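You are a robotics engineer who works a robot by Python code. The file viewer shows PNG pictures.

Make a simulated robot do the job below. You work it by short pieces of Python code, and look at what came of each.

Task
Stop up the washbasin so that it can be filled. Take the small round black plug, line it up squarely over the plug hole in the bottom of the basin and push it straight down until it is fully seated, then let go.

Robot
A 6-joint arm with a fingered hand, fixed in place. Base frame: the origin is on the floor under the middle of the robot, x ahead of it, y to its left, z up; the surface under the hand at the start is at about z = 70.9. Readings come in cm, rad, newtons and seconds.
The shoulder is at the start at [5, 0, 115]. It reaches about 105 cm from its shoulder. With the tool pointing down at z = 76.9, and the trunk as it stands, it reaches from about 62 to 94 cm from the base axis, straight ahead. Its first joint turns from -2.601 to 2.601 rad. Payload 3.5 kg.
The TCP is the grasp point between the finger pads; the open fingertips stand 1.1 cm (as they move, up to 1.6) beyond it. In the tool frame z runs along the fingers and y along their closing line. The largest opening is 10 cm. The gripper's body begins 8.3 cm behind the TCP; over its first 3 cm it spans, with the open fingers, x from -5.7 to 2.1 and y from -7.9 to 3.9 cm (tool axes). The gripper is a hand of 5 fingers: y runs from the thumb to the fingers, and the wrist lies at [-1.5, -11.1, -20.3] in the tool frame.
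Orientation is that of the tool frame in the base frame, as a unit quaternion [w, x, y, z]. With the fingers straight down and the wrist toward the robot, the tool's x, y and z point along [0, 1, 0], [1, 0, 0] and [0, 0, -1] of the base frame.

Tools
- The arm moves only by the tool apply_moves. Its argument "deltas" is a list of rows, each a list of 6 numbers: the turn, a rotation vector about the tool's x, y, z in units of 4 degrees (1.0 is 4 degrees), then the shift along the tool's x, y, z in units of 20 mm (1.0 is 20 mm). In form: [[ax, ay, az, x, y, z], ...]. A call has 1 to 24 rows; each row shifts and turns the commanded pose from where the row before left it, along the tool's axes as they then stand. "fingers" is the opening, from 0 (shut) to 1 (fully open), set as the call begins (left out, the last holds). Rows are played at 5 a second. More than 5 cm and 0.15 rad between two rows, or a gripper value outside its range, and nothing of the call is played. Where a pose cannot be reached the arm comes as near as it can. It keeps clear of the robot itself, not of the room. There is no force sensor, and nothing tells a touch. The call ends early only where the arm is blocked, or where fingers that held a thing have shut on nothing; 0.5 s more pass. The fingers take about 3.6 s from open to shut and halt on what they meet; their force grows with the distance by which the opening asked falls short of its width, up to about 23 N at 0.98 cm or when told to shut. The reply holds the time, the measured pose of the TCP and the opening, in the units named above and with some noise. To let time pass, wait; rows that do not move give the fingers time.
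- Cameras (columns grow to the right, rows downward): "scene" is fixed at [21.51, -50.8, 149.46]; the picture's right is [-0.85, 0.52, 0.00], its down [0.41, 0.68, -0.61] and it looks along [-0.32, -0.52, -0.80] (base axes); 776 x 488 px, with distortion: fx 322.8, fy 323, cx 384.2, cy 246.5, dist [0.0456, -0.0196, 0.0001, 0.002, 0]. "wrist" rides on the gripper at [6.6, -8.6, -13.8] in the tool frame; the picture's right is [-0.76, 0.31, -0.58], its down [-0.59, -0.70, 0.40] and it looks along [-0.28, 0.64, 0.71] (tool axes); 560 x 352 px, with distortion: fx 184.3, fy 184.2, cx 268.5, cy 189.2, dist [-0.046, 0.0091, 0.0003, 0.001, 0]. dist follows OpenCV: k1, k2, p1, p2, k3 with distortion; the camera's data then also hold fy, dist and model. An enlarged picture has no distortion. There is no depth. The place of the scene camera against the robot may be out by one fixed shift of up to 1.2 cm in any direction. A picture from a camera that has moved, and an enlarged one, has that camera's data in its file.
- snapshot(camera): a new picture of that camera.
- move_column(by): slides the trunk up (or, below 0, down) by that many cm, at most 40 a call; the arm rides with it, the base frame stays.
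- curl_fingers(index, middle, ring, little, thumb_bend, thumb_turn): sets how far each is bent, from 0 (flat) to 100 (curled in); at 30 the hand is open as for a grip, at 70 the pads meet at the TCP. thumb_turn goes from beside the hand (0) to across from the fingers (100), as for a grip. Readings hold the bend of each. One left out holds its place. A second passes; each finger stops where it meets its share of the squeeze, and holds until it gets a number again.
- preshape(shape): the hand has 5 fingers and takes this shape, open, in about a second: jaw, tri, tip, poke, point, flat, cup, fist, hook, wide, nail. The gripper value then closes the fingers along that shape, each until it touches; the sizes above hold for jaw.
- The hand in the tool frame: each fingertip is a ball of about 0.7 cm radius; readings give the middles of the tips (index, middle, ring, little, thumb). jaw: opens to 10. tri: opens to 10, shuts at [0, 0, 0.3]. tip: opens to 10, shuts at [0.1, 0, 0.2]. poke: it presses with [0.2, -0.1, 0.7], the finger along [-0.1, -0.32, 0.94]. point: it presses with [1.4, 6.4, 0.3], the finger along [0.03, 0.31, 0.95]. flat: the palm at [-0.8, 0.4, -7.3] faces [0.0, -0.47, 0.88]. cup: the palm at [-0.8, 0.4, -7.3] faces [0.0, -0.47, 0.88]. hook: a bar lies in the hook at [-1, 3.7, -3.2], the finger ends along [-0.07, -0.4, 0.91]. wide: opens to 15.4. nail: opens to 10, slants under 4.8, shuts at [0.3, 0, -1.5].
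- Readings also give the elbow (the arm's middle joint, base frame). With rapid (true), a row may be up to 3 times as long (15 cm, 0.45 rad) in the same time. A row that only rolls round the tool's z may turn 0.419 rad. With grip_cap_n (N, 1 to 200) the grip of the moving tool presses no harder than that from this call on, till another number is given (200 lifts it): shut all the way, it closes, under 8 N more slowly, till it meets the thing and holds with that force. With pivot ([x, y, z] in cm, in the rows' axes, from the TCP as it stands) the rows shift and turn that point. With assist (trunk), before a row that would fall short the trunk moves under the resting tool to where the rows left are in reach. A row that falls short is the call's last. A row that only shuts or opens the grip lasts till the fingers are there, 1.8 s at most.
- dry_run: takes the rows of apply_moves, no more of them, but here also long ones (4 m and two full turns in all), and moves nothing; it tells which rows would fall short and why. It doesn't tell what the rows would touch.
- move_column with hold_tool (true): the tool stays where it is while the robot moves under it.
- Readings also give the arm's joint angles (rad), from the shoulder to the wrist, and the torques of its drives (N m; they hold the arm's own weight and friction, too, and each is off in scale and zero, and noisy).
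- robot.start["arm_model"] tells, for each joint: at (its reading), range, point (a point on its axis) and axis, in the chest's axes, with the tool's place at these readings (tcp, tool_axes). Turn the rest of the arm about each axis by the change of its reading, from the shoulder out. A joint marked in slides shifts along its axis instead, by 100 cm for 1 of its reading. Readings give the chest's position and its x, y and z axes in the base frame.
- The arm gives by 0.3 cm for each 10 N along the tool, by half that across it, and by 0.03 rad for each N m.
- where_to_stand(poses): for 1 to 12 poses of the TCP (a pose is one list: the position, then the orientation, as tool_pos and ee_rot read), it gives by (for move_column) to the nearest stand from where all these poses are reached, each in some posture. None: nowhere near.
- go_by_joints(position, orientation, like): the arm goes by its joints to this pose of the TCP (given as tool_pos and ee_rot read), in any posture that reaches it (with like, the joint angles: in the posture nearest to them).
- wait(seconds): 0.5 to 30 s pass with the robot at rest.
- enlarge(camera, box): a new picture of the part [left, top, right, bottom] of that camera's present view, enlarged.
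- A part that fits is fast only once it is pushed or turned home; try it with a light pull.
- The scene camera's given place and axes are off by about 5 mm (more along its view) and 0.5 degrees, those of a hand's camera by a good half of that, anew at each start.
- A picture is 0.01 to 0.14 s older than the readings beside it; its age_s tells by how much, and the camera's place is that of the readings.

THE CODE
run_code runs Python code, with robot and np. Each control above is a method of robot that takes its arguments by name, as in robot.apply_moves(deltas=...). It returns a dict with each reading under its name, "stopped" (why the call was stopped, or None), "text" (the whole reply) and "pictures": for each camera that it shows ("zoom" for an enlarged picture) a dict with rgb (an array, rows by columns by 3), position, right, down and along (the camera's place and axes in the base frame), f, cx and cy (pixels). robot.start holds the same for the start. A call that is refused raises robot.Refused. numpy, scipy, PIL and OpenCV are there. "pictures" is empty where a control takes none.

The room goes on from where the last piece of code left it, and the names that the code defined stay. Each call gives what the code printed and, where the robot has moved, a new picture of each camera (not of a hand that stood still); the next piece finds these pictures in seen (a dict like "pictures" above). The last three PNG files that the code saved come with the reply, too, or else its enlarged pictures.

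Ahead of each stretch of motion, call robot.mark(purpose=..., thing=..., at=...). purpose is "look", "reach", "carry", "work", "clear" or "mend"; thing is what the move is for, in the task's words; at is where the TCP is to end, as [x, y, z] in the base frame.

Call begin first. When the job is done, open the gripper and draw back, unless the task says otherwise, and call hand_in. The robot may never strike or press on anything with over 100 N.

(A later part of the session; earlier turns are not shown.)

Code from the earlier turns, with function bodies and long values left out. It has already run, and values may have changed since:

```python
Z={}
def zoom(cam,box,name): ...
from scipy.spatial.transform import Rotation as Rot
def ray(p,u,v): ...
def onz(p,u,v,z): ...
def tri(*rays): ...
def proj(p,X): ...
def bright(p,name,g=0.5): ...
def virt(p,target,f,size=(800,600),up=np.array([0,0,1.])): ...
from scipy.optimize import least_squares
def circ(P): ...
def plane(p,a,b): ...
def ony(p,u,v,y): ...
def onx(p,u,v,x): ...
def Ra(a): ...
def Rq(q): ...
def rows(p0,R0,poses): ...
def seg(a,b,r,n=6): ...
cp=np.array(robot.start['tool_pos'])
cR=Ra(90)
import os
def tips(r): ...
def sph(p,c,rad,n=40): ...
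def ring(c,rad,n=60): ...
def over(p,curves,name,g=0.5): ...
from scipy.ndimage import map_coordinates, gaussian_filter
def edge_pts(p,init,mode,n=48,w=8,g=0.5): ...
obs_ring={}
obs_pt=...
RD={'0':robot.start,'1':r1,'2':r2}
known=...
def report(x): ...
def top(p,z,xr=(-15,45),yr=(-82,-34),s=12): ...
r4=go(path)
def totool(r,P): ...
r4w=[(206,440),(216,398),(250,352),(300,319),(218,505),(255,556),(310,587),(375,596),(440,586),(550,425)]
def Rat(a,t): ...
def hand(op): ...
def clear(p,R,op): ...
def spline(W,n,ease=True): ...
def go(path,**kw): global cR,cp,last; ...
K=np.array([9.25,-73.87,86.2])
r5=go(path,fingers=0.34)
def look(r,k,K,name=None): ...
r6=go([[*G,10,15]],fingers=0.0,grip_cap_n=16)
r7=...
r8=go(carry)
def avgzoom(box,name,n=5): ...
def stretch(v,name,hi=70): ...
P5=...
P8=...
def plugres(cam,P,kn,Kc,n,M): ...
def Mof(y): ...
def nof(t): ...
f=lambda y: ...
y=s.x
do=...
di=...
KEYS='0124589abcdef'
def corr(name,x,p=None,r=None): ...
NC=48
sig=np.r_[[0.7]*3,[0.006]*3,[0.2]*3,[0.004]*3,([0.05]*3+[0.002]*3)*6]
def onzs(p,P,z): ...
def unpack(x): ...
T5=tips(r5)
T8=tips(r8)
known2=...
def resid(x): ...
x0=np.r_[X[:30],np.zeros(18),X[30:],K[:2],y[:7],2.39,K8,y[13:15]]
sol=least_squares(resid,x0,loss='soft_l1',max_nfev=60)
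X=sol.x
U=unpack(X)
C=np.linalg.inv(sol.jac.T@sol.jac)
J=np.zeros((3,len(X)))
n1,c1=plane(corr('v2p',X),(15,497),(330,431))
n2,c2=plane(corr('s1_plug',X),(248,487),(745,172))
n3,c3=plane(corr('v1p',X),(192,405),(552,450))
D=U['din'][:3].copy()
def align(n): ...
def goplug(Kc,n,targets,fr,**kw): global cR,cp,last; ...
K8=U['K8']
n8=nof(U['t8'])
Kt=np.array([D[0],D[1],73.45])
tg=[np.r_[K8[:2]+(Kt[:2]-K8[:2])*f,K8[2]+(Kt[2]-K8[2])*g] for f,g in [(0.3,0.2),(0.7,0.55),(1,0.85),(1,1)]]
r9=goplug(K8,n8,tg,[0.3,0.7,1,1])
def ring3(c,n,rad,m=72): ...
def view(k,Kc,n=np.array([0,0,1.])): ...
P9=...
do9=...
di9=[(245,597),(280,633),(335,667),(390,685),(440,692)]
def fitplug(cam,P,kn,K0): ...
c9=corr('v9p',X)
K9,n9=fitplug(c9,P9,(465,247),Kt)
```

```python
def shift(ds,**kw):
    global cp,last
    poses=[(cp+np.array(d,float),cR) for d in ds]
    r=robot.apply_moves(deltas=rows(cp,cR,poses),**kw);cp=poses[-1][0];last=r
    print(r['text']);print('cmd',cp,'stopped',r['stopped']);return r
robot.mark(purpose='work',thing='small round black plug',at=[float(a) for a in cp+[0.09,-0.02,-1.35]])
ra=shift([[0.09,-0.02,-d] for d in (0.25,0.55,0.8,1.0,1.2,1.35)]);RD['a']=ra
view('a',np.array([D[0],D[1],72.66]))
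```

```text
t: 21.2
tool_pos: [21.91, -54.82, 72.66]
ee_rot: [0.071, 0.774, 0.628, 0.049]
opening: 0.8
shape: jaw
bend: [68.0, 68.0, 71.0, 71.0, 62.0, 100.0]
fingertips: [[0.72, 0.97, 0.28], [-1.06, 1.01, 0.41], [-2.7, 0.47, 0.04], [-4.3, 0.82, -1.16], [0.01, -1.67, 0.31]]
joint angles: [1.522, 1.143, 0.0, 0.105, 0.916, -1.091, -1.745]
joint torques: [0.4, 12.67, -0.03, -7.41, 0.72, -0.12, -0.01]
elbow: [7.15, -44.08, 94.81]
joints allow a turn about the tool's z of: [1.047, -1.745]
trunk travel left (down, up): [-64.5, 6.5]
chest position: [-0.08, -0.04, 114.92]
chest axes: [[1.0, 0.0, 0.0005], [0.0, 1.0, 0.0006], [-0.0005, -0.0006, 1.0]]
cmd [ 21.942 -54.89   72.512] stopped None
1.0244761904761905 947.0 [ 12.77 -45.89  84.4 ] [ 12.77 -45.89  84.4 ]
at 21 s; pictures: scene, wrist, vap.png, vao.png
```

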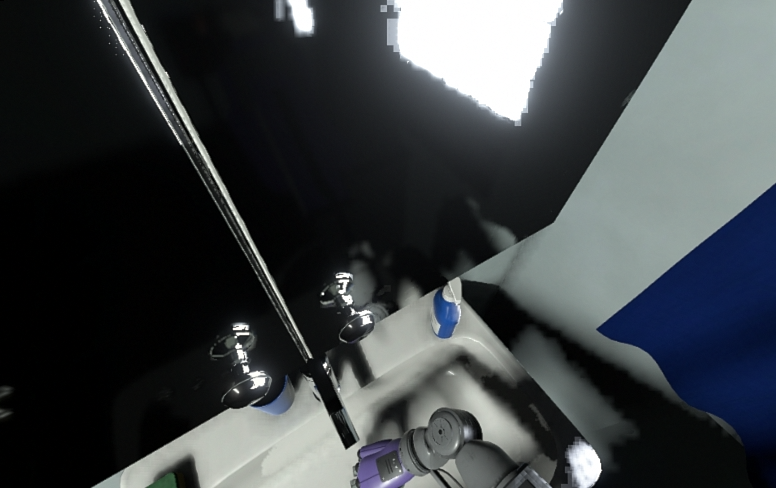

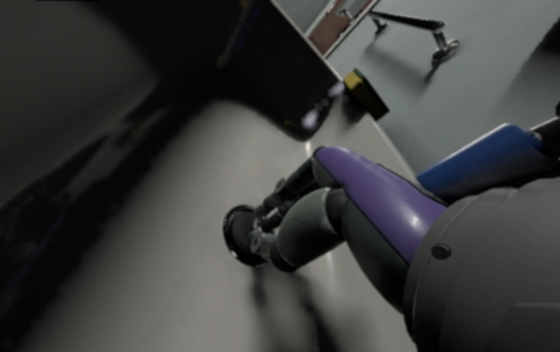

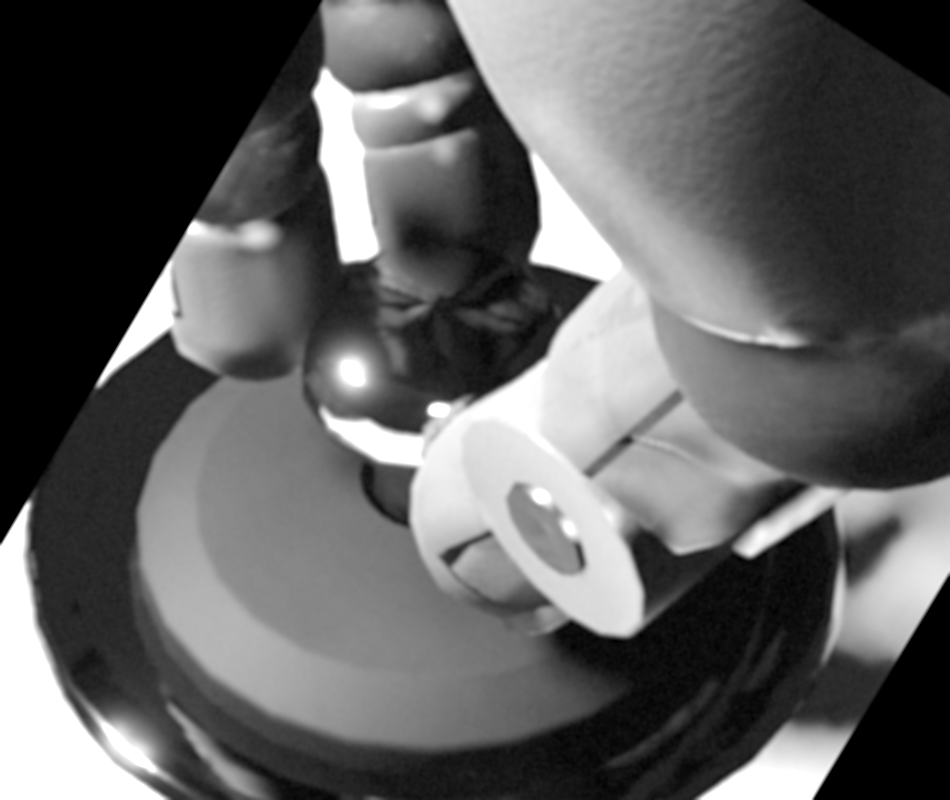

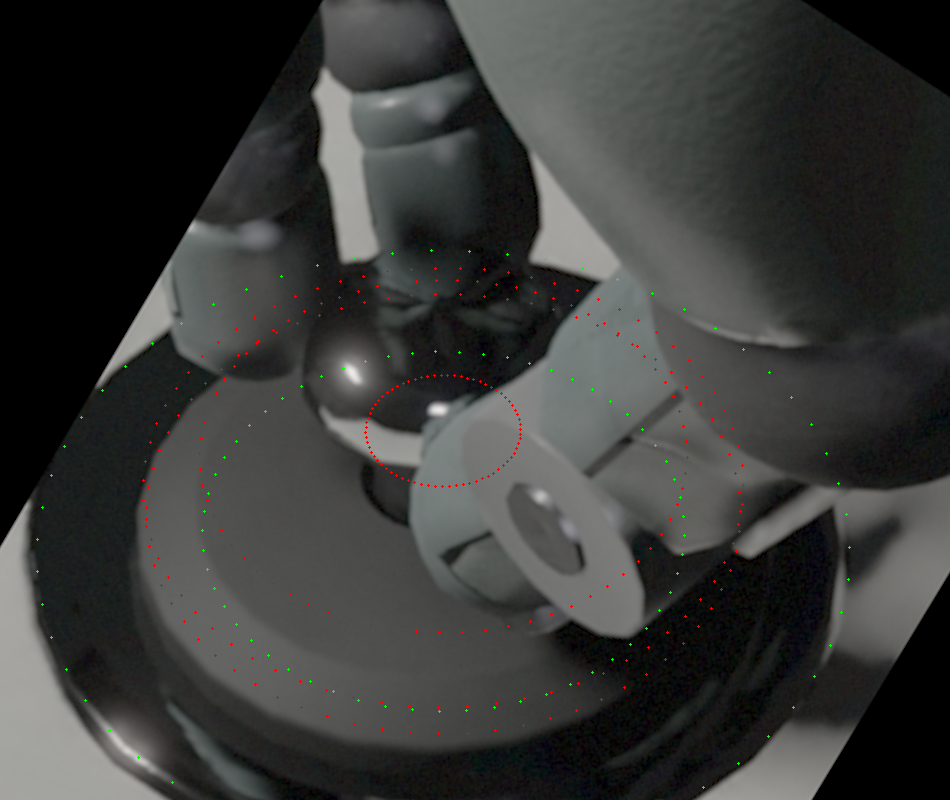

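```python
Pa=dict(top=[(220,378),(185,408),(152,455),(137,505),(138,555),(152,605),(185,652),(235,697),(300,728),(370,746),(440,750),(510,742),(575,720),(625,692)],
 cre=[(232,403),(207,445),(196,495),(200,540),(222,588),(270,635),(330,664),(400,677),(470,673),(530,660)],
 stem=[(362,462),(359,485),(375,510),(405,526)])
doa=[(170,333),(100,385),(60,437),(35,490),(25,550),(33,615),(60,682),(103,745),(165,797),(350,263),(535,263),(600,280),(834,505),(845,575),(835,640),(805,705),(770,757),(722,797)]
ca=corr('vap',X);Ka,na=fitplug(ca,Pa,(434,354),Kt);print(totool(ra,Ka),circ(onzs(ca,doa,U['dout'][2])))
rb=shift([[0,0,-d] for d in (0.15,0.3,0.45)]);RD['b']=rb
def view(k,Kc,n=np.array([0,0,1.])):
    p=avgzoom([212,198,288,276],'w%s_p'%k)
    v=virt(p,D+[0,0,0.6],2300,(950,800));Z['v%sp'%k]=v;stretch(v,'v%sp'%k,60);vc=corr('v%sp'%k,X)
    vc['rgb']=np.clip(vc['rgb'],0,255)
    over(vc,[(ring(D,U['dout'][3]),(0,255,0))]+[(ring3(Kc+n*h,n,r),(255,0,0)) for h,r in U['M'].values()],'v%so'%k,0.45)
view('b',Ka)
```

```text
K [ 21.876 -54.99   72.193] n [-0.006  0.003  1.   ] skirt [ 21.889 -54.998  69.893] 0.016420425460515455
[-0.167 -0.079  0.463] [ 21.806 -54.973   3.306   0.031]
t: 22.2
tool_pos: [21.93, -54.88, 72.45]
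ee_rot: [0.072, 0.774, 0.628, 0.049]
opening: 0.88
shape: jaw
bend: [68.0, 68.0, 71.0, 71.0, 62.0, 100.0]
fingertips: [[0.72, 0.97, 0.28], [-1.07, 1.01, 0.3], [-2.7, 0.47, 0.04], [-4.3, 0.82, -1.16], [-0.07, -1.59, 0.18]]
joint angles: [1.522, 1.14, 0.0, 0.105, 0.918, -1.091, -1.749]
joint torques: [-0.67, 9.14, 0.67, -2.65, -0.55, 0.92, -0.05]
elbow: [7.24, -43.99, 94.72]
joints allow a turn about the tool's z of: [1.047, -1.745]
trunk travel left (down, up): [-64.5, 6.5]
chest position: [-0.04, -0.01, 114.99]
chest axes: [[1.0, 0.0, 0.0007], [0.0, 1.0, -0.0001], [-0.0007, 0.0001, 1.0]]
cmd [ 21.942 -54.89   72.062] stopped None
5.336637755102041 813.5 [ 12.66 -46.01  84.31] [ 12.66 -46.01  84.31]
at 22 s; pictures: scene, wrist, vbp.png, vbo.png
```

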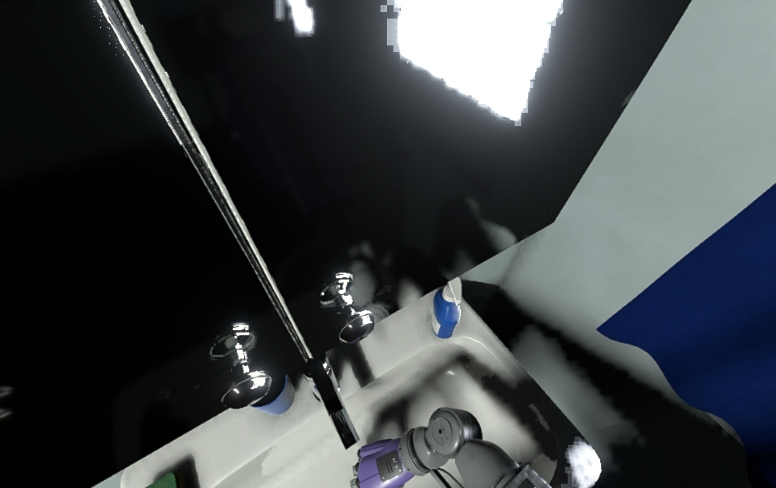

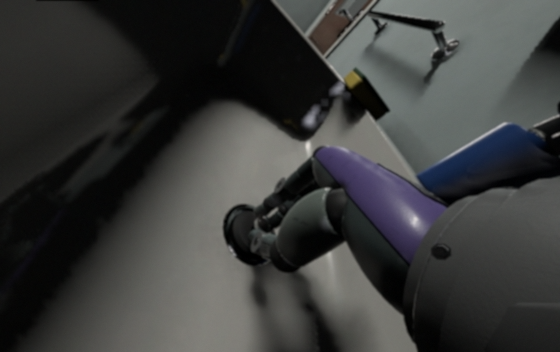

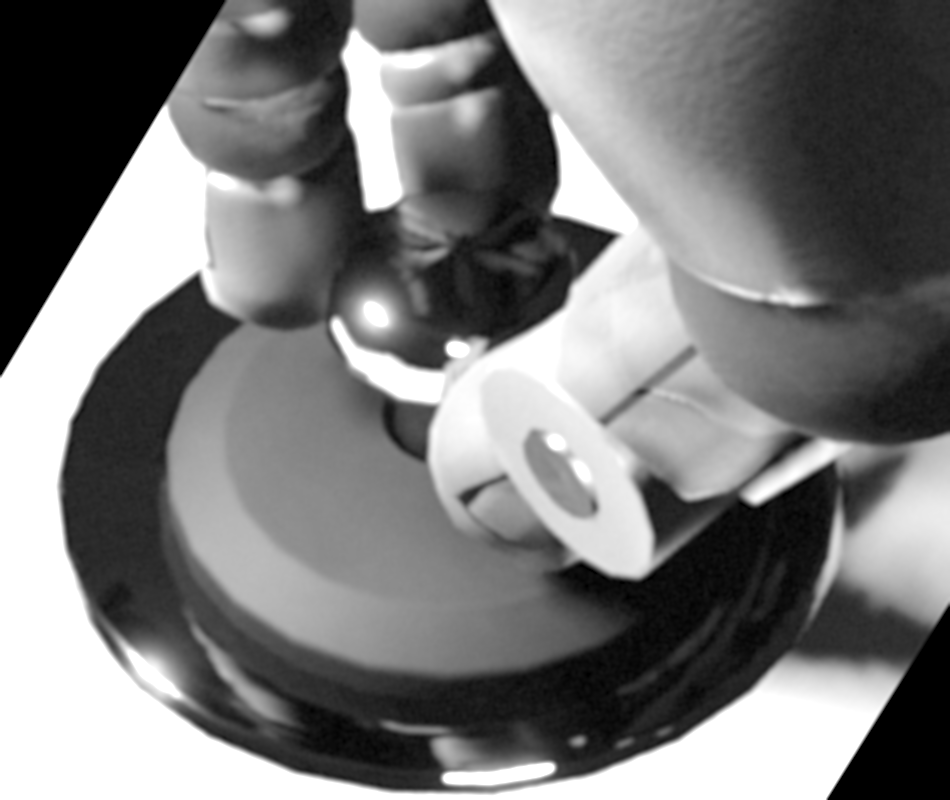

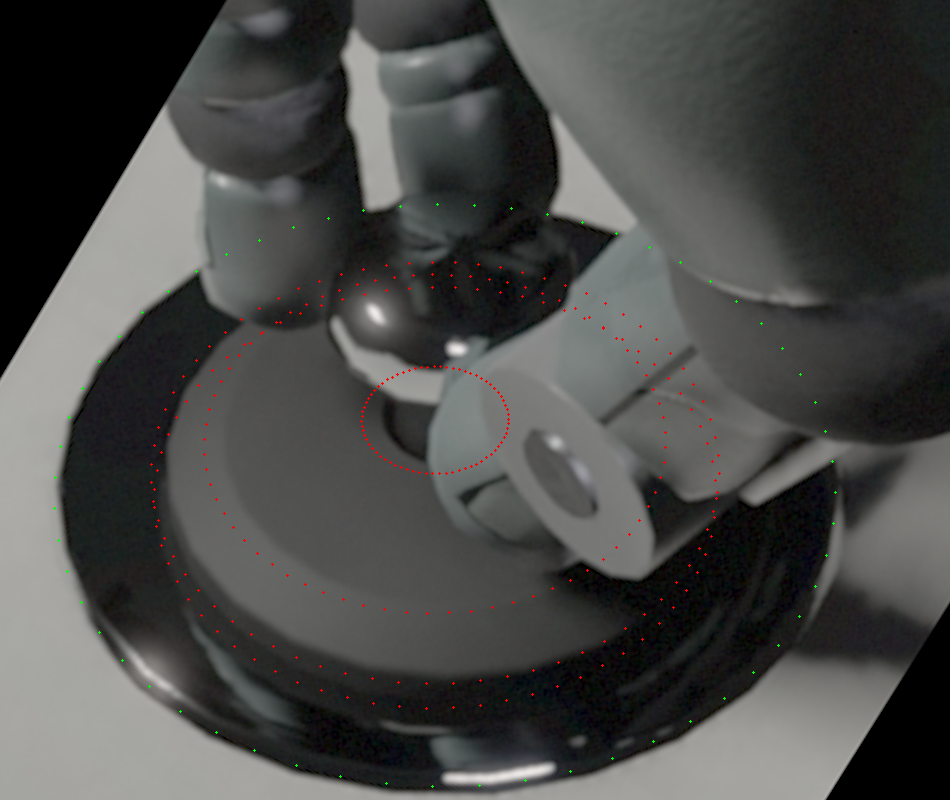

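```python
Pb=dict(top=[(243,323),(208,357),(180,400),(166,445),(166,490),(180,540),(212,585),(260,628),(322,657),(390,673),(455,677),(525,669),(585,648),(630,622)],
 cre=[(258,347),(234,387),(223,433),(227,478),(250,525),(293,567),(352,595),(420,607),(485,603),(540,590)],
 stem=[(386,400),(383,422),(397,447),(426,461)])
dob=[(198,272),(148,310),(100,365),(70,422),(58,485),(64,545),(88,607),(128,668),(200,728),(295,771),(400,792),(500,793),(600,775),(680,742),(755,690),(810,625),(838,560),(843,505),(836,458),(370,210),(555,214),(620,234)]
cb=corr('vbp',X);Kb,nb=fitplug(cb,Pb,(455,297),Kt);db=circ(onzs(cb,dob,U['dout'][2]));print(totool(rb,Kb),db)
rc=shift([[0,0,-d] for d in (0.15,0.3,0.45)],grip_cap_n=23);RD['c']=rc
view('c',Kb)
```

```text
K [ 21.773 -55.071  72.287] n [0.003 0.006 1.   ] skirt [ 21.766 -55.085  69.987] 0.027134038457267588
[-0.217 -0.141  0.144] [ 21.783 -55.093   3.303   0.018]
t: 23.1
tool_pos: [22.06, -54.82, 72.41]
ee_rot: [0.074, 0.773, 0.629, 0.049]
opening: 1.1
shape: jaw
bend: [68.0, 69.0, 71.0, 71.0, 65.0, 100.0]
fingertips: [[0.52, 1.05, 0.4], [-1.52, 0.87, 0.32], [-2.7, 0.47, 0.04], [-4.3, 0.82, -1.16], [0.04, -1.51, 0.19]]
joint angles: [1.524, 1.136, 0.0, 0.106, 0.92, -1.091, -1.754]
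joint torques: [-0.29, 6.77, 0.44, -0.66, -0.79, 1.29, -0.13]
elbow: [6.83, -44.03, 94.71]
joints allow a turn about the tool's z of: [1.047, -1.745]
trunk travel left (down, up): [-64.5, 6.5]
chest position: [-0.08, 0.04, 114.98]
chest axes: [[1.0, 0.0, 0.001], [0.0, 1.0, -0.0006], [-0.001, 0.0006, 1.0]]
cmd [ 21.942 -54.89   71.612] stopped None
3.9670561224489798 813.5 [ 12.63 -45.89  84.15] [ 12.63 -45.89  84.15]
at 23 s; pictures: scene, wrist, vcp.png, vco.png
```

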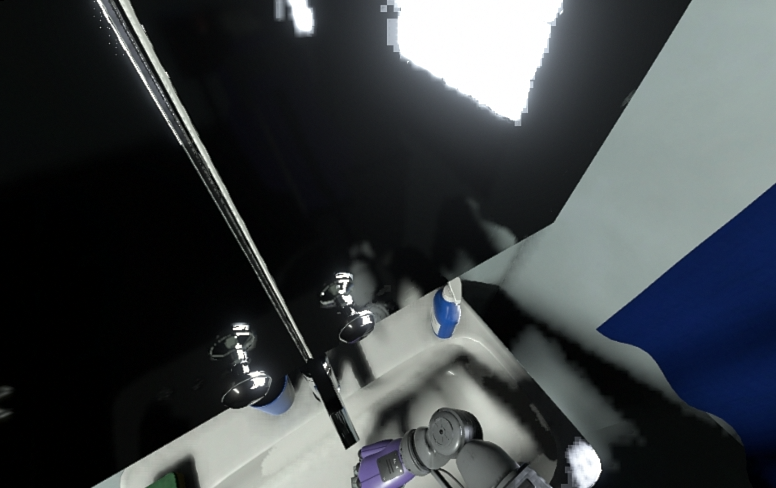

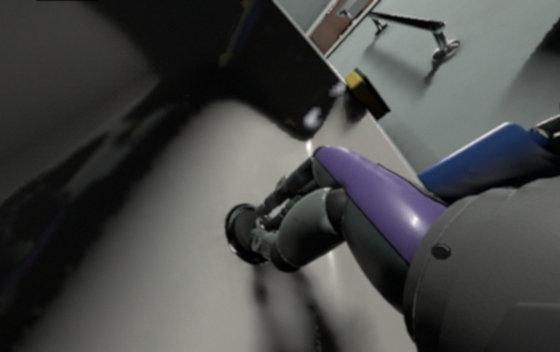

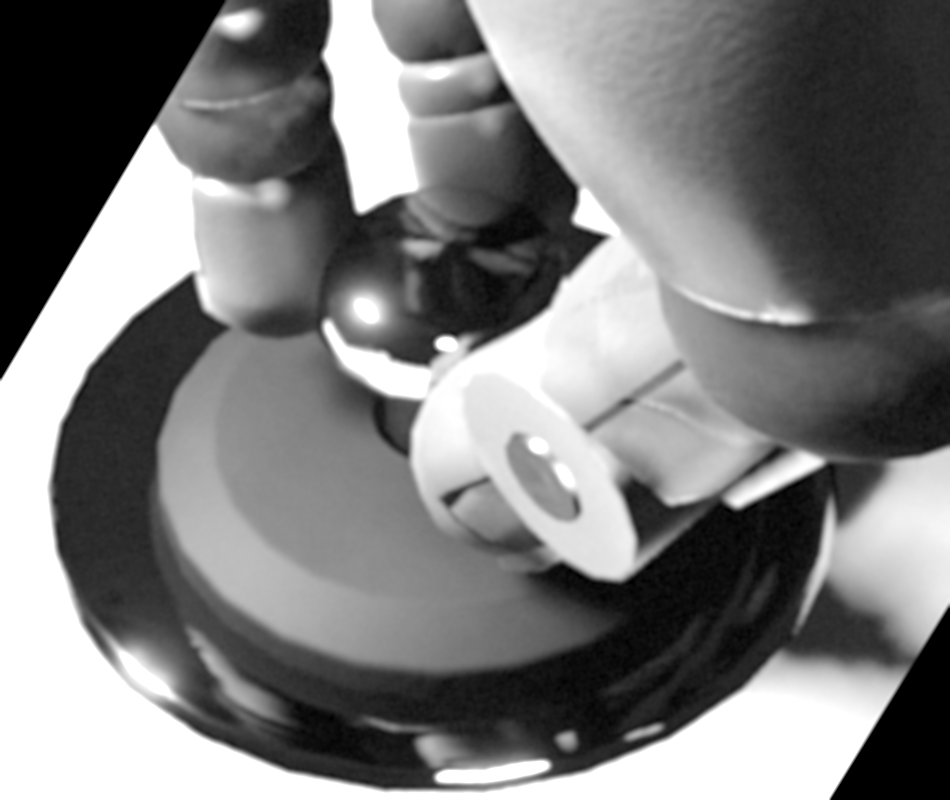

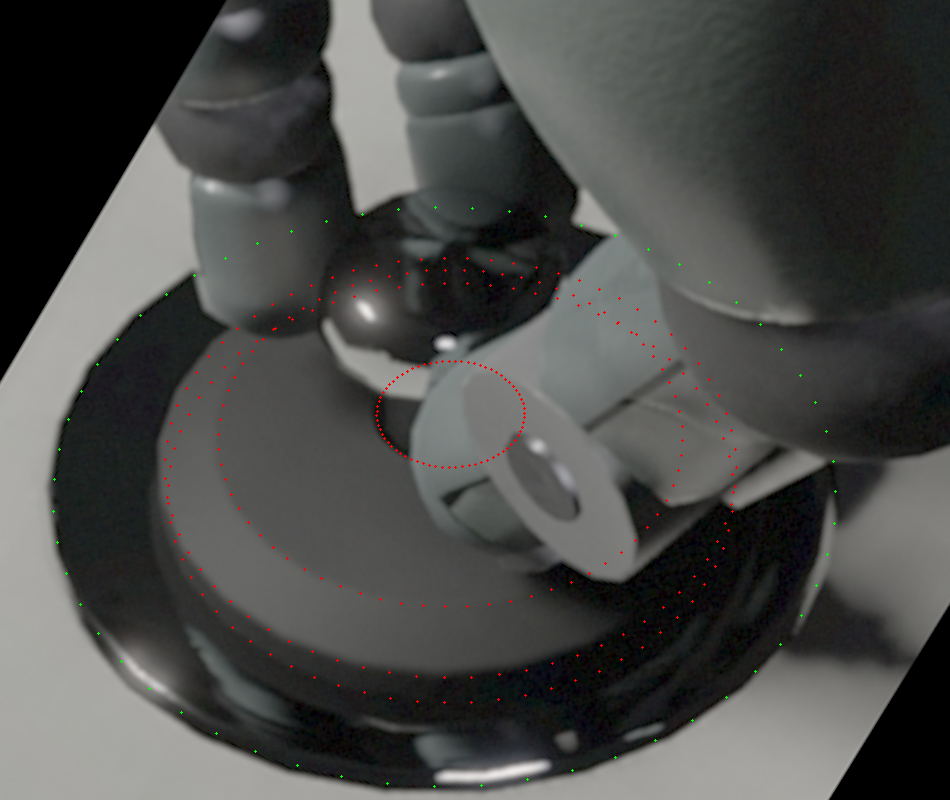

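```python
robot.mark(purpose='work',thing='small round black plug',at=[float(a) for a in cp+[0,0,1.15]])
rd=shift([[0,0,d] for d in (0.4,0.75,1.0,1.15)]);RD['d']=rd
view('d',Kb)
```

```text
t: 24.2
tool_pos: [21.96, -54.95, 72.7]
ee_rot: [0.072, 0.773, 0.628, 0.049]
opening: 0.98
shape: jaw
bend: [67.0, 69.0, 71.0, 71.0, 62.0, 100.0]
fingertips: [[0.51, 1.04, 0.35], [-1.5, 0.77, 0.33], [-2.73, 0.46, 0.01], [-4.3, 0.82, -1.16], [0.08, -1.52, 0.19]]
joint angles: [1.522, 1.145, 0.0, 0.105, 0.915, -1.094, -1.744]
joint torques: [-0.3, 13.5, 0.27, -7.74, 1.21, -0.2, 0.1]
elbow: [7.13, -44.05, 95.03]
joints allow a turn about the tool's z of: [1.047, -1.745]
trunk travel left (down, up): [-64.5, 6.5]
chest position: [0.02, -0.14, 114.97]
chest axes: [[1.0, 0.0, 0.0005], [0.0, 1.0, 0.0006], [-0.0005, -0.0006, 1.0]]
cmd [ 21.942 -54.89   72.762] stopped None
0.8492534013605442 813.5 [ 12.64 -46.13  84.5 ] [ 12.64 -46.13  84.5 ]
at 24 s; pictures: scene, wrist, vdp.png, vdo.png
```

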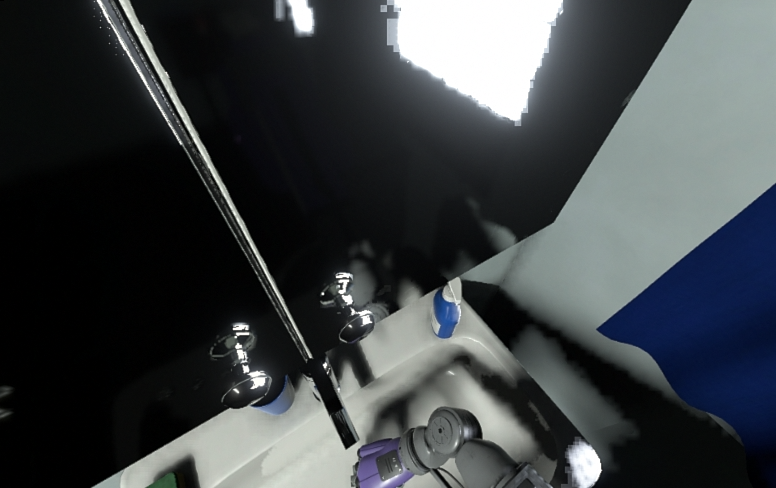

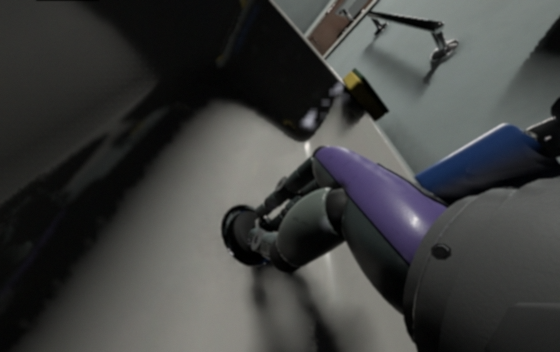

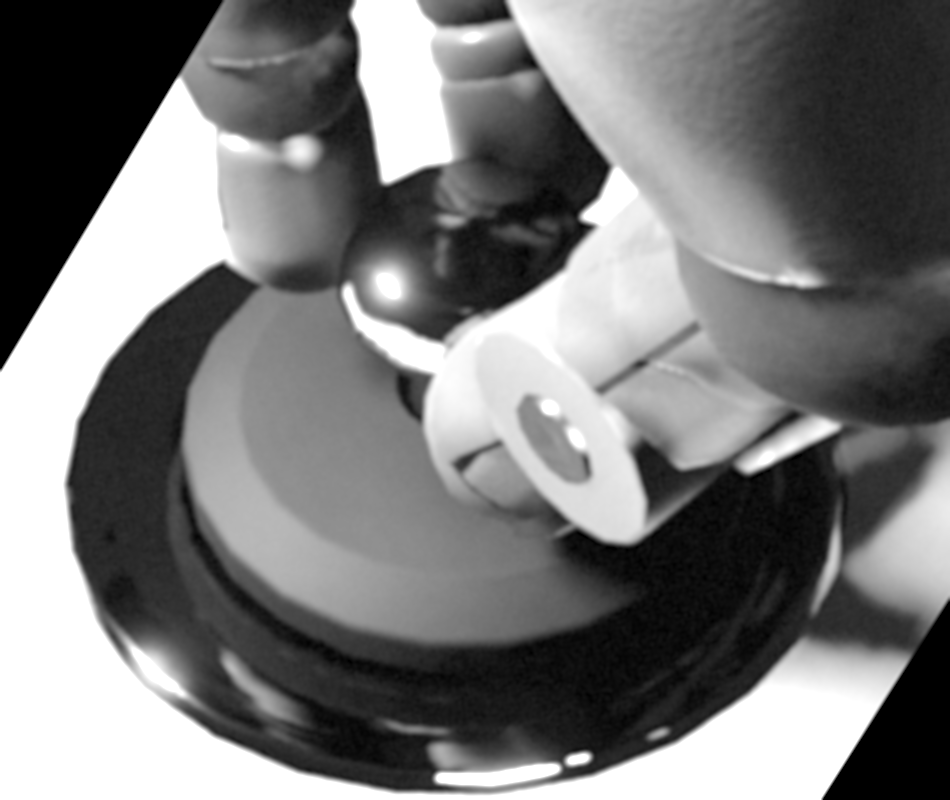

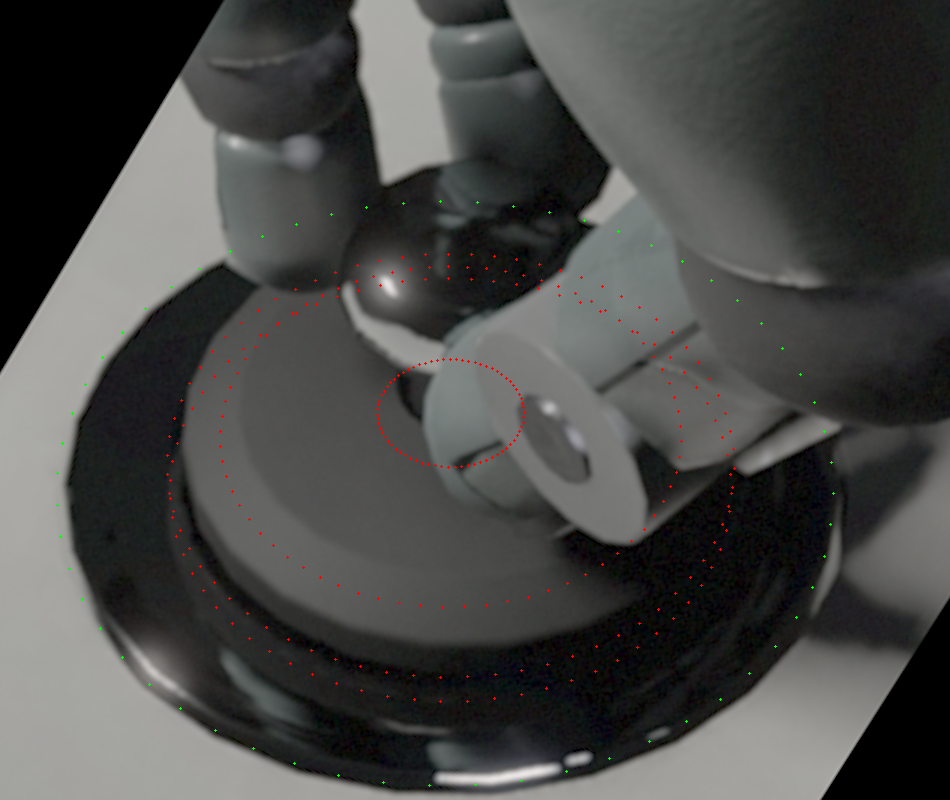

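```python
robot.mark(purpose='work',thing='small round black plug',at=[float(a) for a in cp+[0,0,2.0]])
re_=shift([[0,0,d] for d in (0.4,1.0,1.6,2.0)]);RD['e']=re_
p=avgzoom([204,200,288,280],'we_p')
v=virt(p,D+[0,0,1.6],2200,(950,850));Z['vep']=v;stretch(v,'vep',60)
```

```text
t: 25.2
tool_pos: [22.04, -55.05, 74.81]
ee_rot: [0.072, 0.774, 0.627, 0.049]
opening: 1.02
shape: jaw
bend: [67.0, 69.0, 71.0, 71.0, 62.0, 100.0]
fingertips: [[0.51, 1.04, 0.35], [-1.38, 0.83, 0.32], [-2.7, 0.46, 0.06], [-4.3, 0.82, -1.16], [-0.09, -1.52, 0.13]]
joint angles: [1.52, 1.178, 0.0, 0.096, 0.902, -1.114, -1.714]
joint torques: [-0.32, 14.37, 0.45, -6.97, 0.97, -0.23, 0.02]
elbow: [7.29, -43.82, 96.84]
joints allow a turn about the tool's z of: [1.047, -1.745]
trunk travel left (down, up): [-64.5, 6.5]
chest position: [0.02, -0.13, 114.98]
chest axes: [[1.0, 0.0, 0.0005], [0.0, 1.0, 0.0007], [-0.0005, -0.0007, 1.0]]
cmd [ 21.942 -54.89   74.762] stopped None
6.446585034013605 790.7 [ 12.75 -46.03  86.56] [ 12.75 -46.03  86.56]
at 25 s; pictures: scene, wrist, vep.png
```

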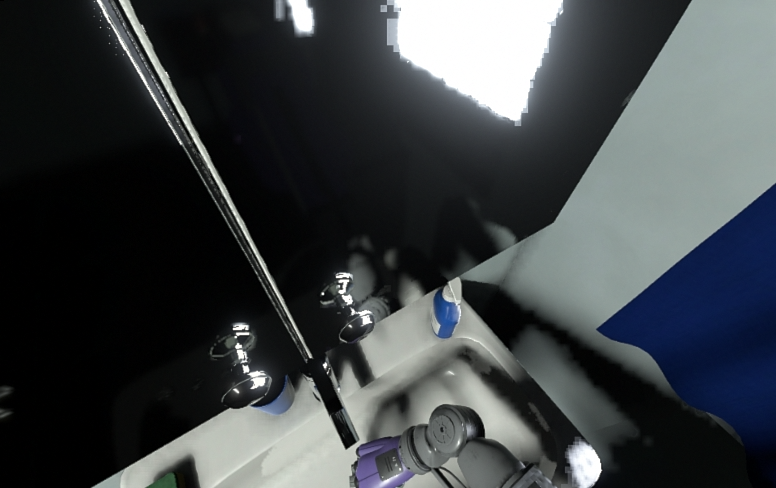

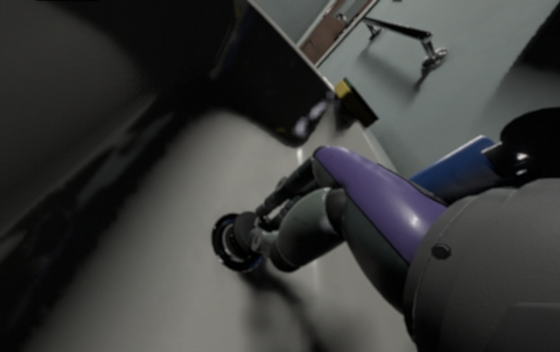

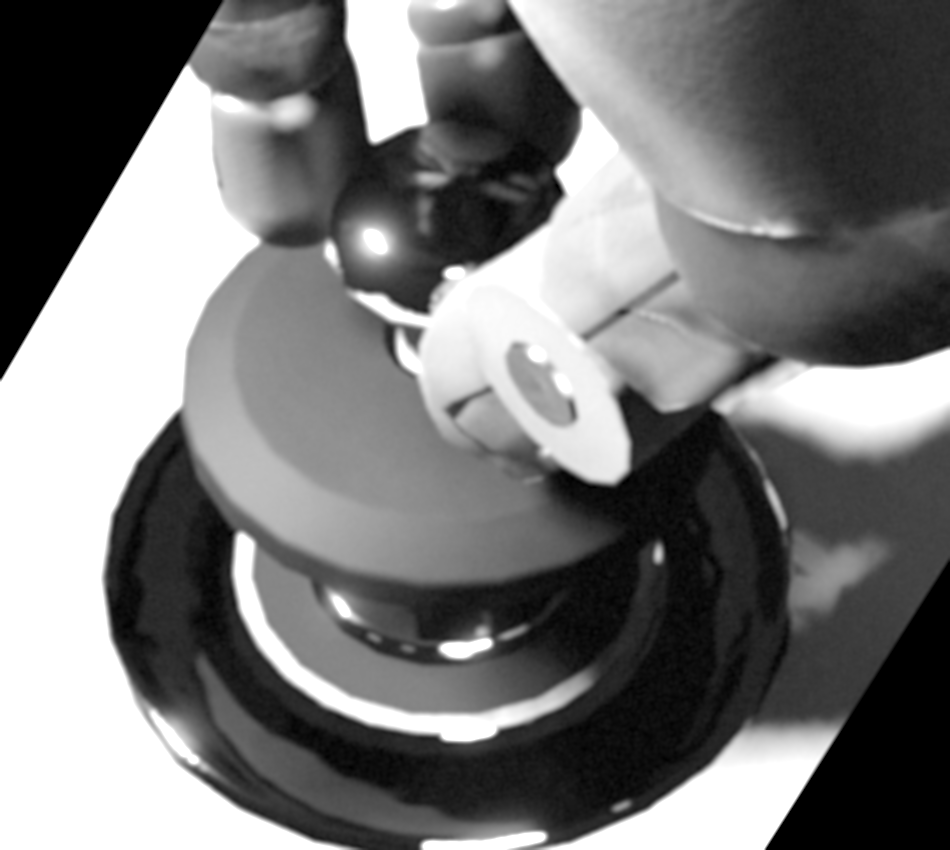

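```python
Pe=dict(top=[(262,242),(232,272),(207,303),(188,350),(183,395),(190,440),(212,483),(252,524),(305,557),(370,578),(435,587),(500,583),(565,565),(620,536)],
 cre=[(272,270),(246,310),(234,355),(240,400),(262,442),(305,482),(360,507),(425,520),(490,517),(545,503)],
 stem=[(384,325),(383,345),(397,368),(420,379)])
doe=[(180,412),(140,457),(112,515),(103,578),(113,640),(140,705),(182,762),(242,808),(320,843),(725,420),(765,470),(788,530),(792,595),(780,660),(752,722),(700,780),(630,820),(560,843)]
die=[(245,540),(243,580),(255,625),(285,668),(335,702),(395,720),(455,723),(520,715),(580,685),(625,650),(650,610),(657,565)]
ce=corr('vep',X);Ke,ne=fitplug(ce,Pe,(444,226),Kt);de=circ(onzs(ce,doe,U['dout'][2]));print(totool(re_,Ke),de,circ(onzs(ce,die,D[2])))
Pd=dict(top=[(258,288),(215,335),(192,378),(182,425),(186,470),(203,520),(235,565),(285,602),(345,628),(410,643),(475,647),(540,638),(600,617),(635,598)],
 cre=[(278,313),(250,355),(238,405),(246,455),(272,500),(315,538),(372,565),(440,577),(505,573),(550,563)],
 stem=[(398,372),(397,395),(410,415),(422,424)])
dod=[(222,262),(155,312),(105,367),(77,422),(66,485),(72,545),(95,607),(135,668),(205,728),(300,771),(405,792),(505,793),(605,773),(680,742),(755,690),(812,620),(840,555),(845,495),(836,455)]
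cd_=corr('vdp',X);Kd,nd=fitplug(cd_,Pd,(465,268),Kt);print(totool(rd,Kd),circ(onzs(cd_,dod,U['dout'][2])))
```

```text
K [ 21.935 -55.152  74.389] n [0.006 0.047 0.999] skirt [ 21.921 -55.259  72.092] 0.011782909046887958
[-0.115 -0.153  0.402] [ 21.723 -54.982   3.28    0.02 ] [ 21.776 -55.03    1.984   0.021]
K [ 21.819 -55.252  72.454] n [-0.008  0.034  0.999] skirt [ 21.837 -55.331  70.155] 0.02033739626133729
[-0.321 -0.118  0.234] [ 21.74  -55.096   3.283   0.016]
at 25 s; pictures: none, as the robot has not moved
```

```python
Kc=cp+cR@np.array([-0.25,-0.18,0.22]);n=np.array([0.002,0.042,1]);n/=np.linalg.norm(n)
robot.mark(purpose='work',thing='small round black plug',at=[21.93,-54.9,72.2])
ds=[0.4,1.0,1.6,2.05,2.4,2.75,3.1,3.4,3.65]
rf=goplug(Kc,n,[Kc+[-0.03,-0.01,-d] for d in ds],[0.4,0.85]+[1]*7);RD['f']=rf
view('f',Kb)
```

```text
t: 27.5
tool_pos: [21.96, -54.77, 72.15]
ee_rot: [0.06, 0.775, 0.626, 0.061]
opening: 0.55
shape: jaw
bend: [69.0, 64.0, 71.0, 71.0, 65.0, 100.0]
fingertips: [[0.77, 0.78, 0.15], [-1.17, 1.37, 0.55], [-2.7, 0.46, 0.06], [-4.3, 0.82, -1.16], [-0.7, -1.26, -0.05]]
joint angles: [1.525, 1.138, 0.0, 0.113, 0.913, -1.114, -1.726]
joint torques: [-0.75, 0.8, 0.19, -1.48, -2.75, 0.52, -0.16]
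elbow: [7.2, -44.58, 94.05]
joints allow a turn about the tool's z of: [1.047, -1.745]
trunk travel left (down, up): [-64.5, 6.5]
chest position: [-0.09, 0.14, 115.01]
chest axes: [[1.0, -0.0001, 0.0011], [0.0001, 1.0, -0.0008], [-0.0011, 0.0008, 1.0]]
cmd [ 21.912 -54.91   71.122] stopped None
2.053875850340136 813.5 [ 12.44 -46.34  84.11] [ 12.44 -46.34  84.11]
at 28 s; pictures: scene, wrist, vfp.png, vfo.png
```

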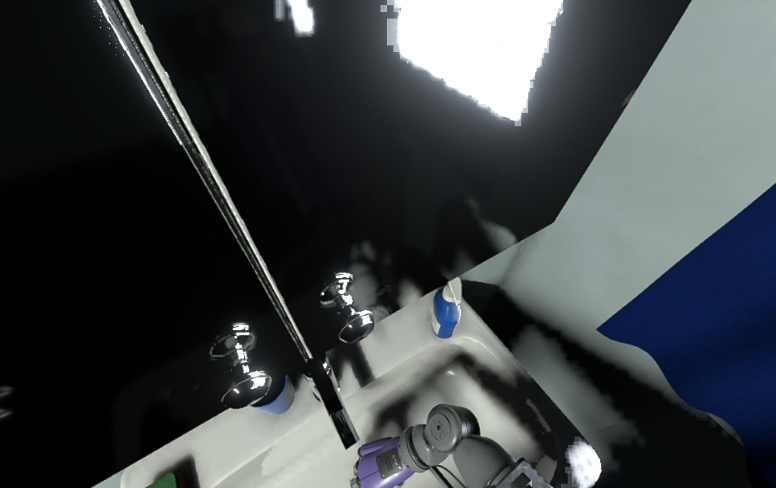

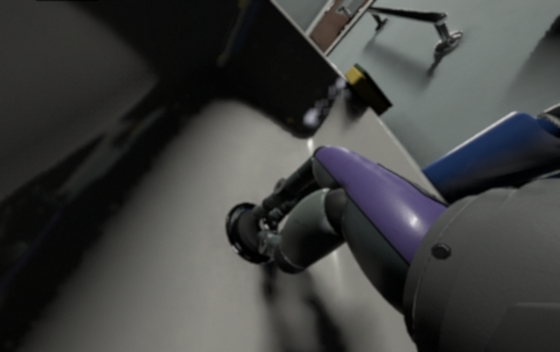

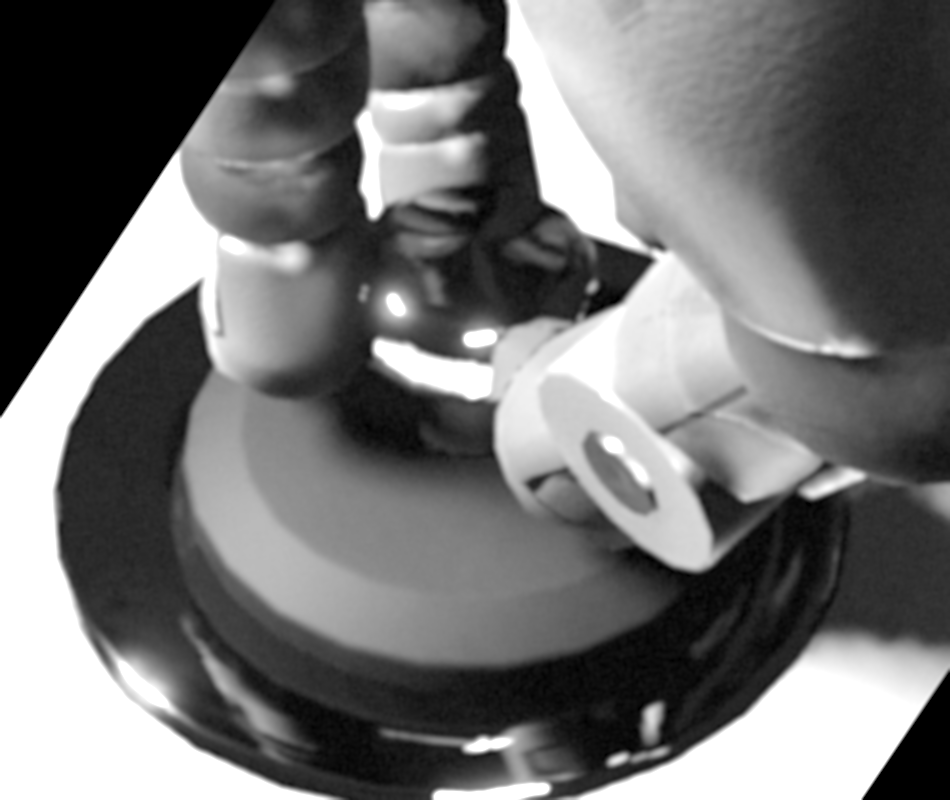

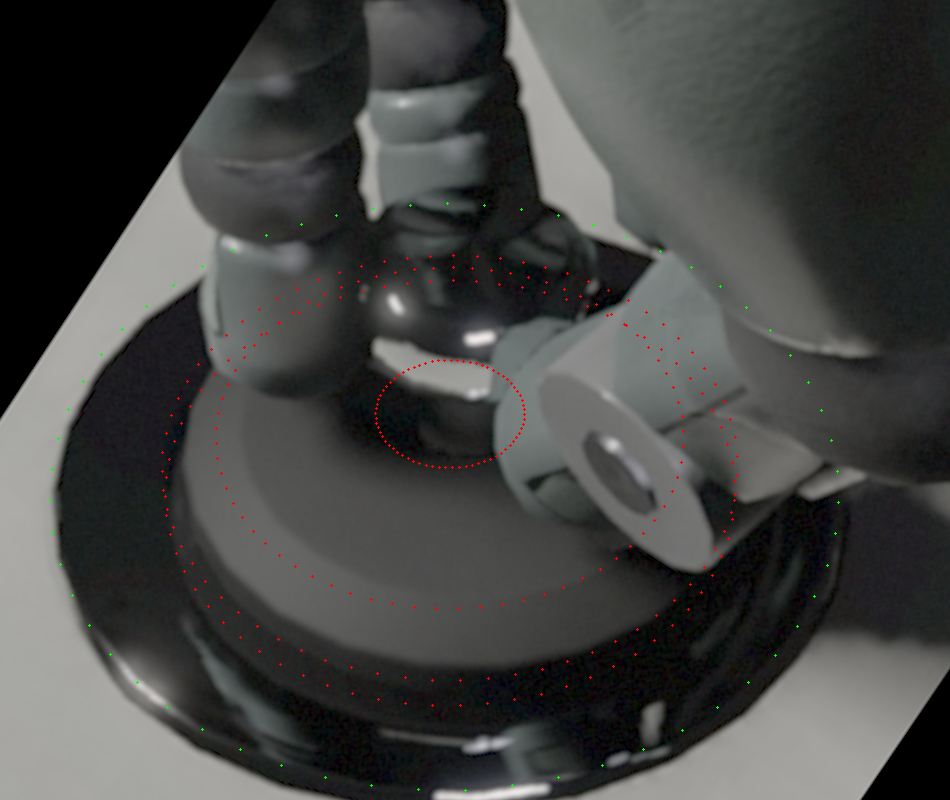

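```python
def autoring(cam,c,n,rad,sign,ang,w=14,g=0.5):
    G=gaussian_filter((np.clip(cam['rgb'].mean(2),0,255)/255.)**g,1.6)
    a=cam['position']-c;a=a-n*(a@n);a/=np.linalg.norm(a);b=np.cross(n,a);out=[]
    for t in np.radians(ang):
        e=np.cos(t)*a+np.sin(t)*b;q,q2=proj(cam,[c+rad*e,c+rad*(np.cos(t+0.01)*a+np.sin(t+0.01)*b)]);tg=(q2-q)/np.linalg.norm(q2-q);u=np.array([tg[1],-tg[0]])
        if u@(q-proj(cam,c)[0])<0:u=-u
        s=np.arange(-w,w,0.25);P=q+s[:,None]*u
        if P.min()<2 or P[:,0].max()>G.shape[1]-3 or P[:,1].max()>G.shape[0]-3: continue
        sc=sign*np.gradient(map_coordinates(G,[P[:,1],P[:,0]],order=1));i=sc.argmax()
        if 2<i<len(s)-3: out.append(tuple(P[i]))
    return out
Pf=dict(top=[(212,368),(192,405),(183,450),(187,492),(203,535),(238,580),(290,618),(350,647),(415,663),(480,667),(550,660),(615,638),(668,608)],
 cre=[(248,392),(242,435),(250,478),(277,522),(322,560),(380,584),(445,596),(510,593),(570,578),(620,553)])
dof=[(200,283),(145,322),(98,378),(68,435),(55,495),(60,555),(82,617),(125,682),(195,740),(295,785),(600,785),(680,752),(755,698),(810,632),(840,570),(850,515),(598,239),(648,255)]
cf=corr('vfp',X);Kf,nf=fitplug(cf,Pf,(477,293),Kt);df=circ(onzs(cf,dof,U['dout'][2]));print(totool(rf,Kf),df)
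def rel(cam,Kx,d):
    o=cam['position'];Q=o+(Kx-o)*(72.28-o[2])/(Kx[2]-o[2]);print('if knob z=72.28, offset',Q[:2]-d[:2])
rel(cf,Kf,df);rel(cb,Kb,db)
v=virt(Z['wf_p'],D+[0,0,0.3],2300,(950,800));stretch(v,'f_dark',22)
v=virt(Z['wc_p'],D+[0,0,0.3],2300,(950,800));stretch(v,'c_dark',22)
v=virt(Z['wd_p'],D+[0,0,0.3],2300,(950,800));stretch(v,'d_dark',22)
```

```text
K [ 21.958 -55.499  71.893] n [-0.01  -0.042  0.999] skirt [ 21.982 -55.402  69.595] 0.018884237222718835
[-0.718  0.107  0.265] [ 21.694 -55.009   3.265   0.013]
if knob z=72.28, offset [-0.035 -0.21 ]
if knob z=72.28, offset [-0.004  0.018]
at 28 s; pictures: f_dark.png, c_dark.png, d_dark.png
```

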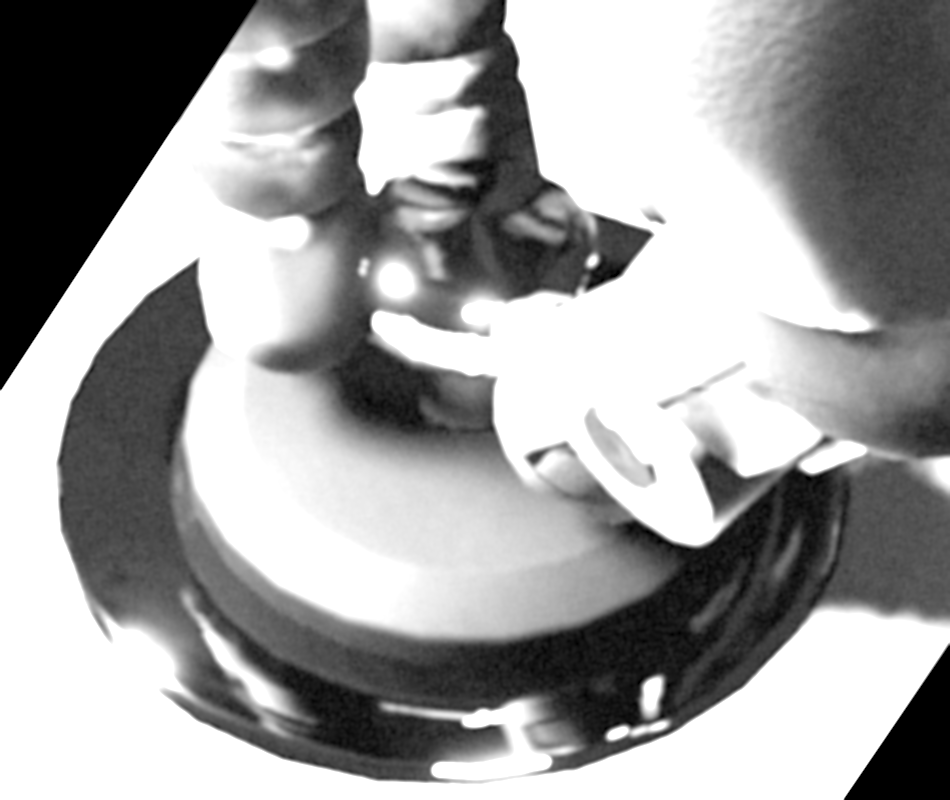

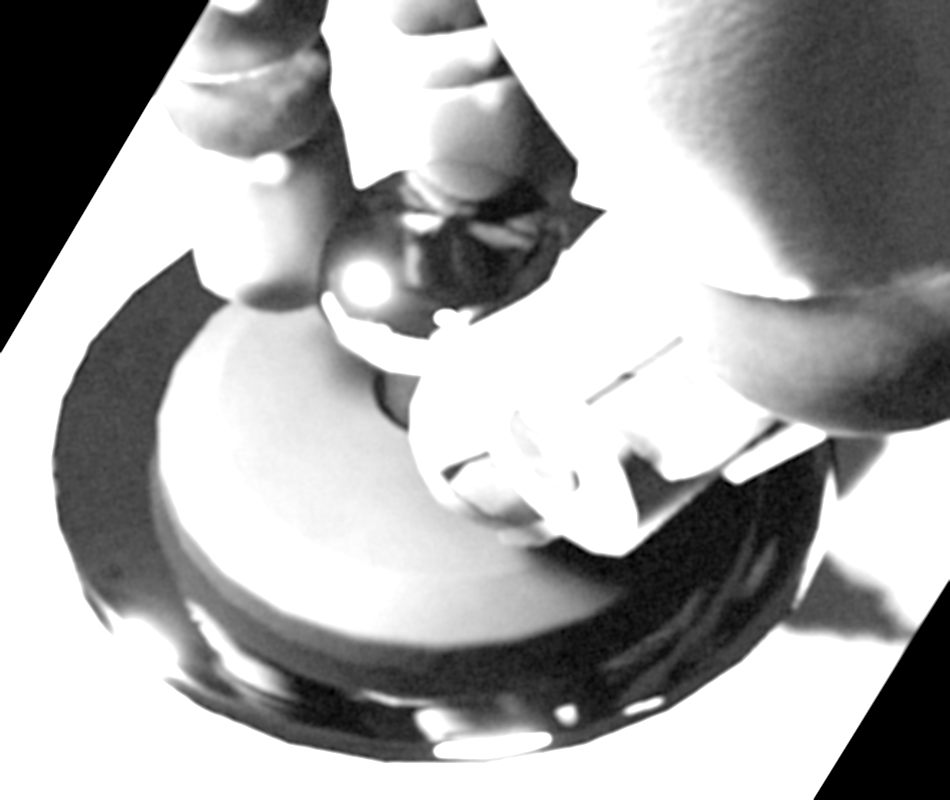

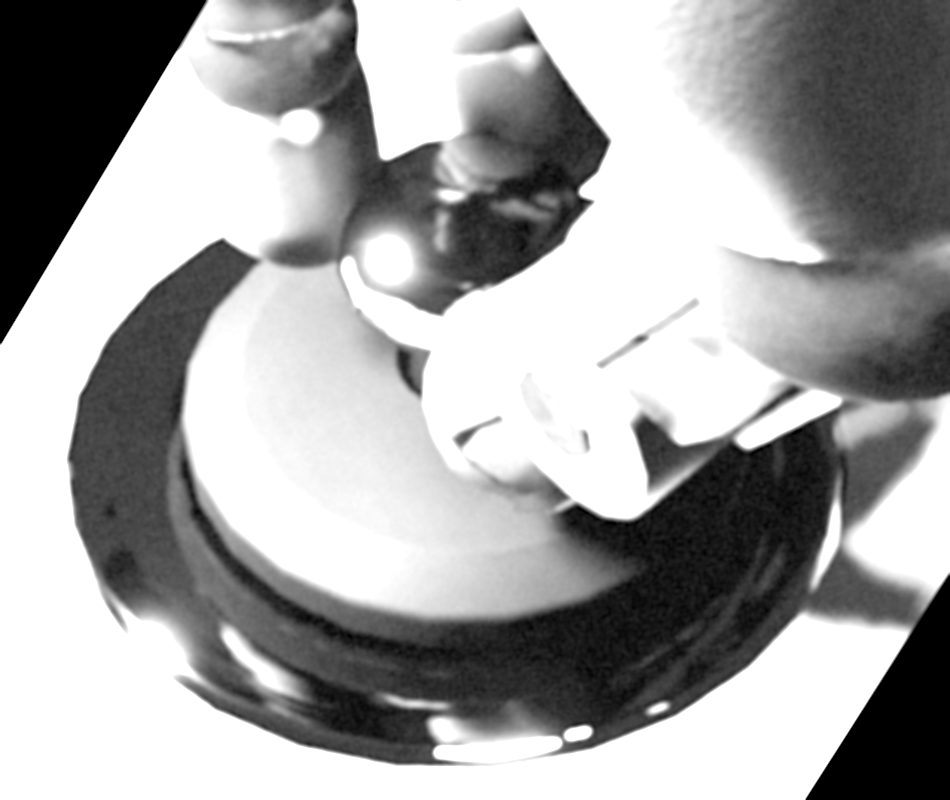

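```python
robot.mark(purpose='work',thing='small round black plug',at=[float(a) for a in cp+[0,0.12,1.15]])
rg=shift([[0,0.12*d/1.15,d] for d in (0.4,0.75,1.0,1.15)]);RD['g']=rg
view('g',Kb);os.remove('vgo.png')
v=virt(Z['wg_p'],D+[0,0,0.3],2300,(950,800));stretch(v,'g_dark',22)
```

```text
t: 28.6
tool_pos: [21.88, -54.9, 72.42]
ee_rot: [0.056, 0.774, 0.627, 0.061]
opening: 0.48
shape: jaw
bend: [69.0, 63.0, 71.0, 71.0, 65.0, 100.0]
fingertips: [[0.77, 0.78, 0.15], [-1.17, 1.37, 0.55], [-2.7, 0.46, 0.06], [-4.3, 0.82, -1.16], [-0.72, -1.3, 0.12]]
joint angles: [1.524, 1.143, 0.0, 0.11, 0.902, -1.119, -1.714]
joint torques: [-0.25, 12.98, 0.62, -7.67, 1.11, -0.35, 0.02]
elbow: [7.16, -44.41, 94.67]
joints allow a turn about the tool's z of: [1.047, -1.745]
trunk travel left (down, up): [-64.5, 6.5]
chest position: [-0.09, -0.02, 114.89]
chest axes: [[1.0, 0.0001, 0.0005], [-0.0001, 1.0, 0.0007], [-0.0005, -0.0007, 1.0]]
cmd [ 21.912 -54.79   72.272] stopped None
1.9737721088435374 813.5 [ 12.65 -46.39  84.42] [ 12.65 -46.39  84.42]
at 29 s; pictures: scene, wrist, vgp.png, g_dark.png
```

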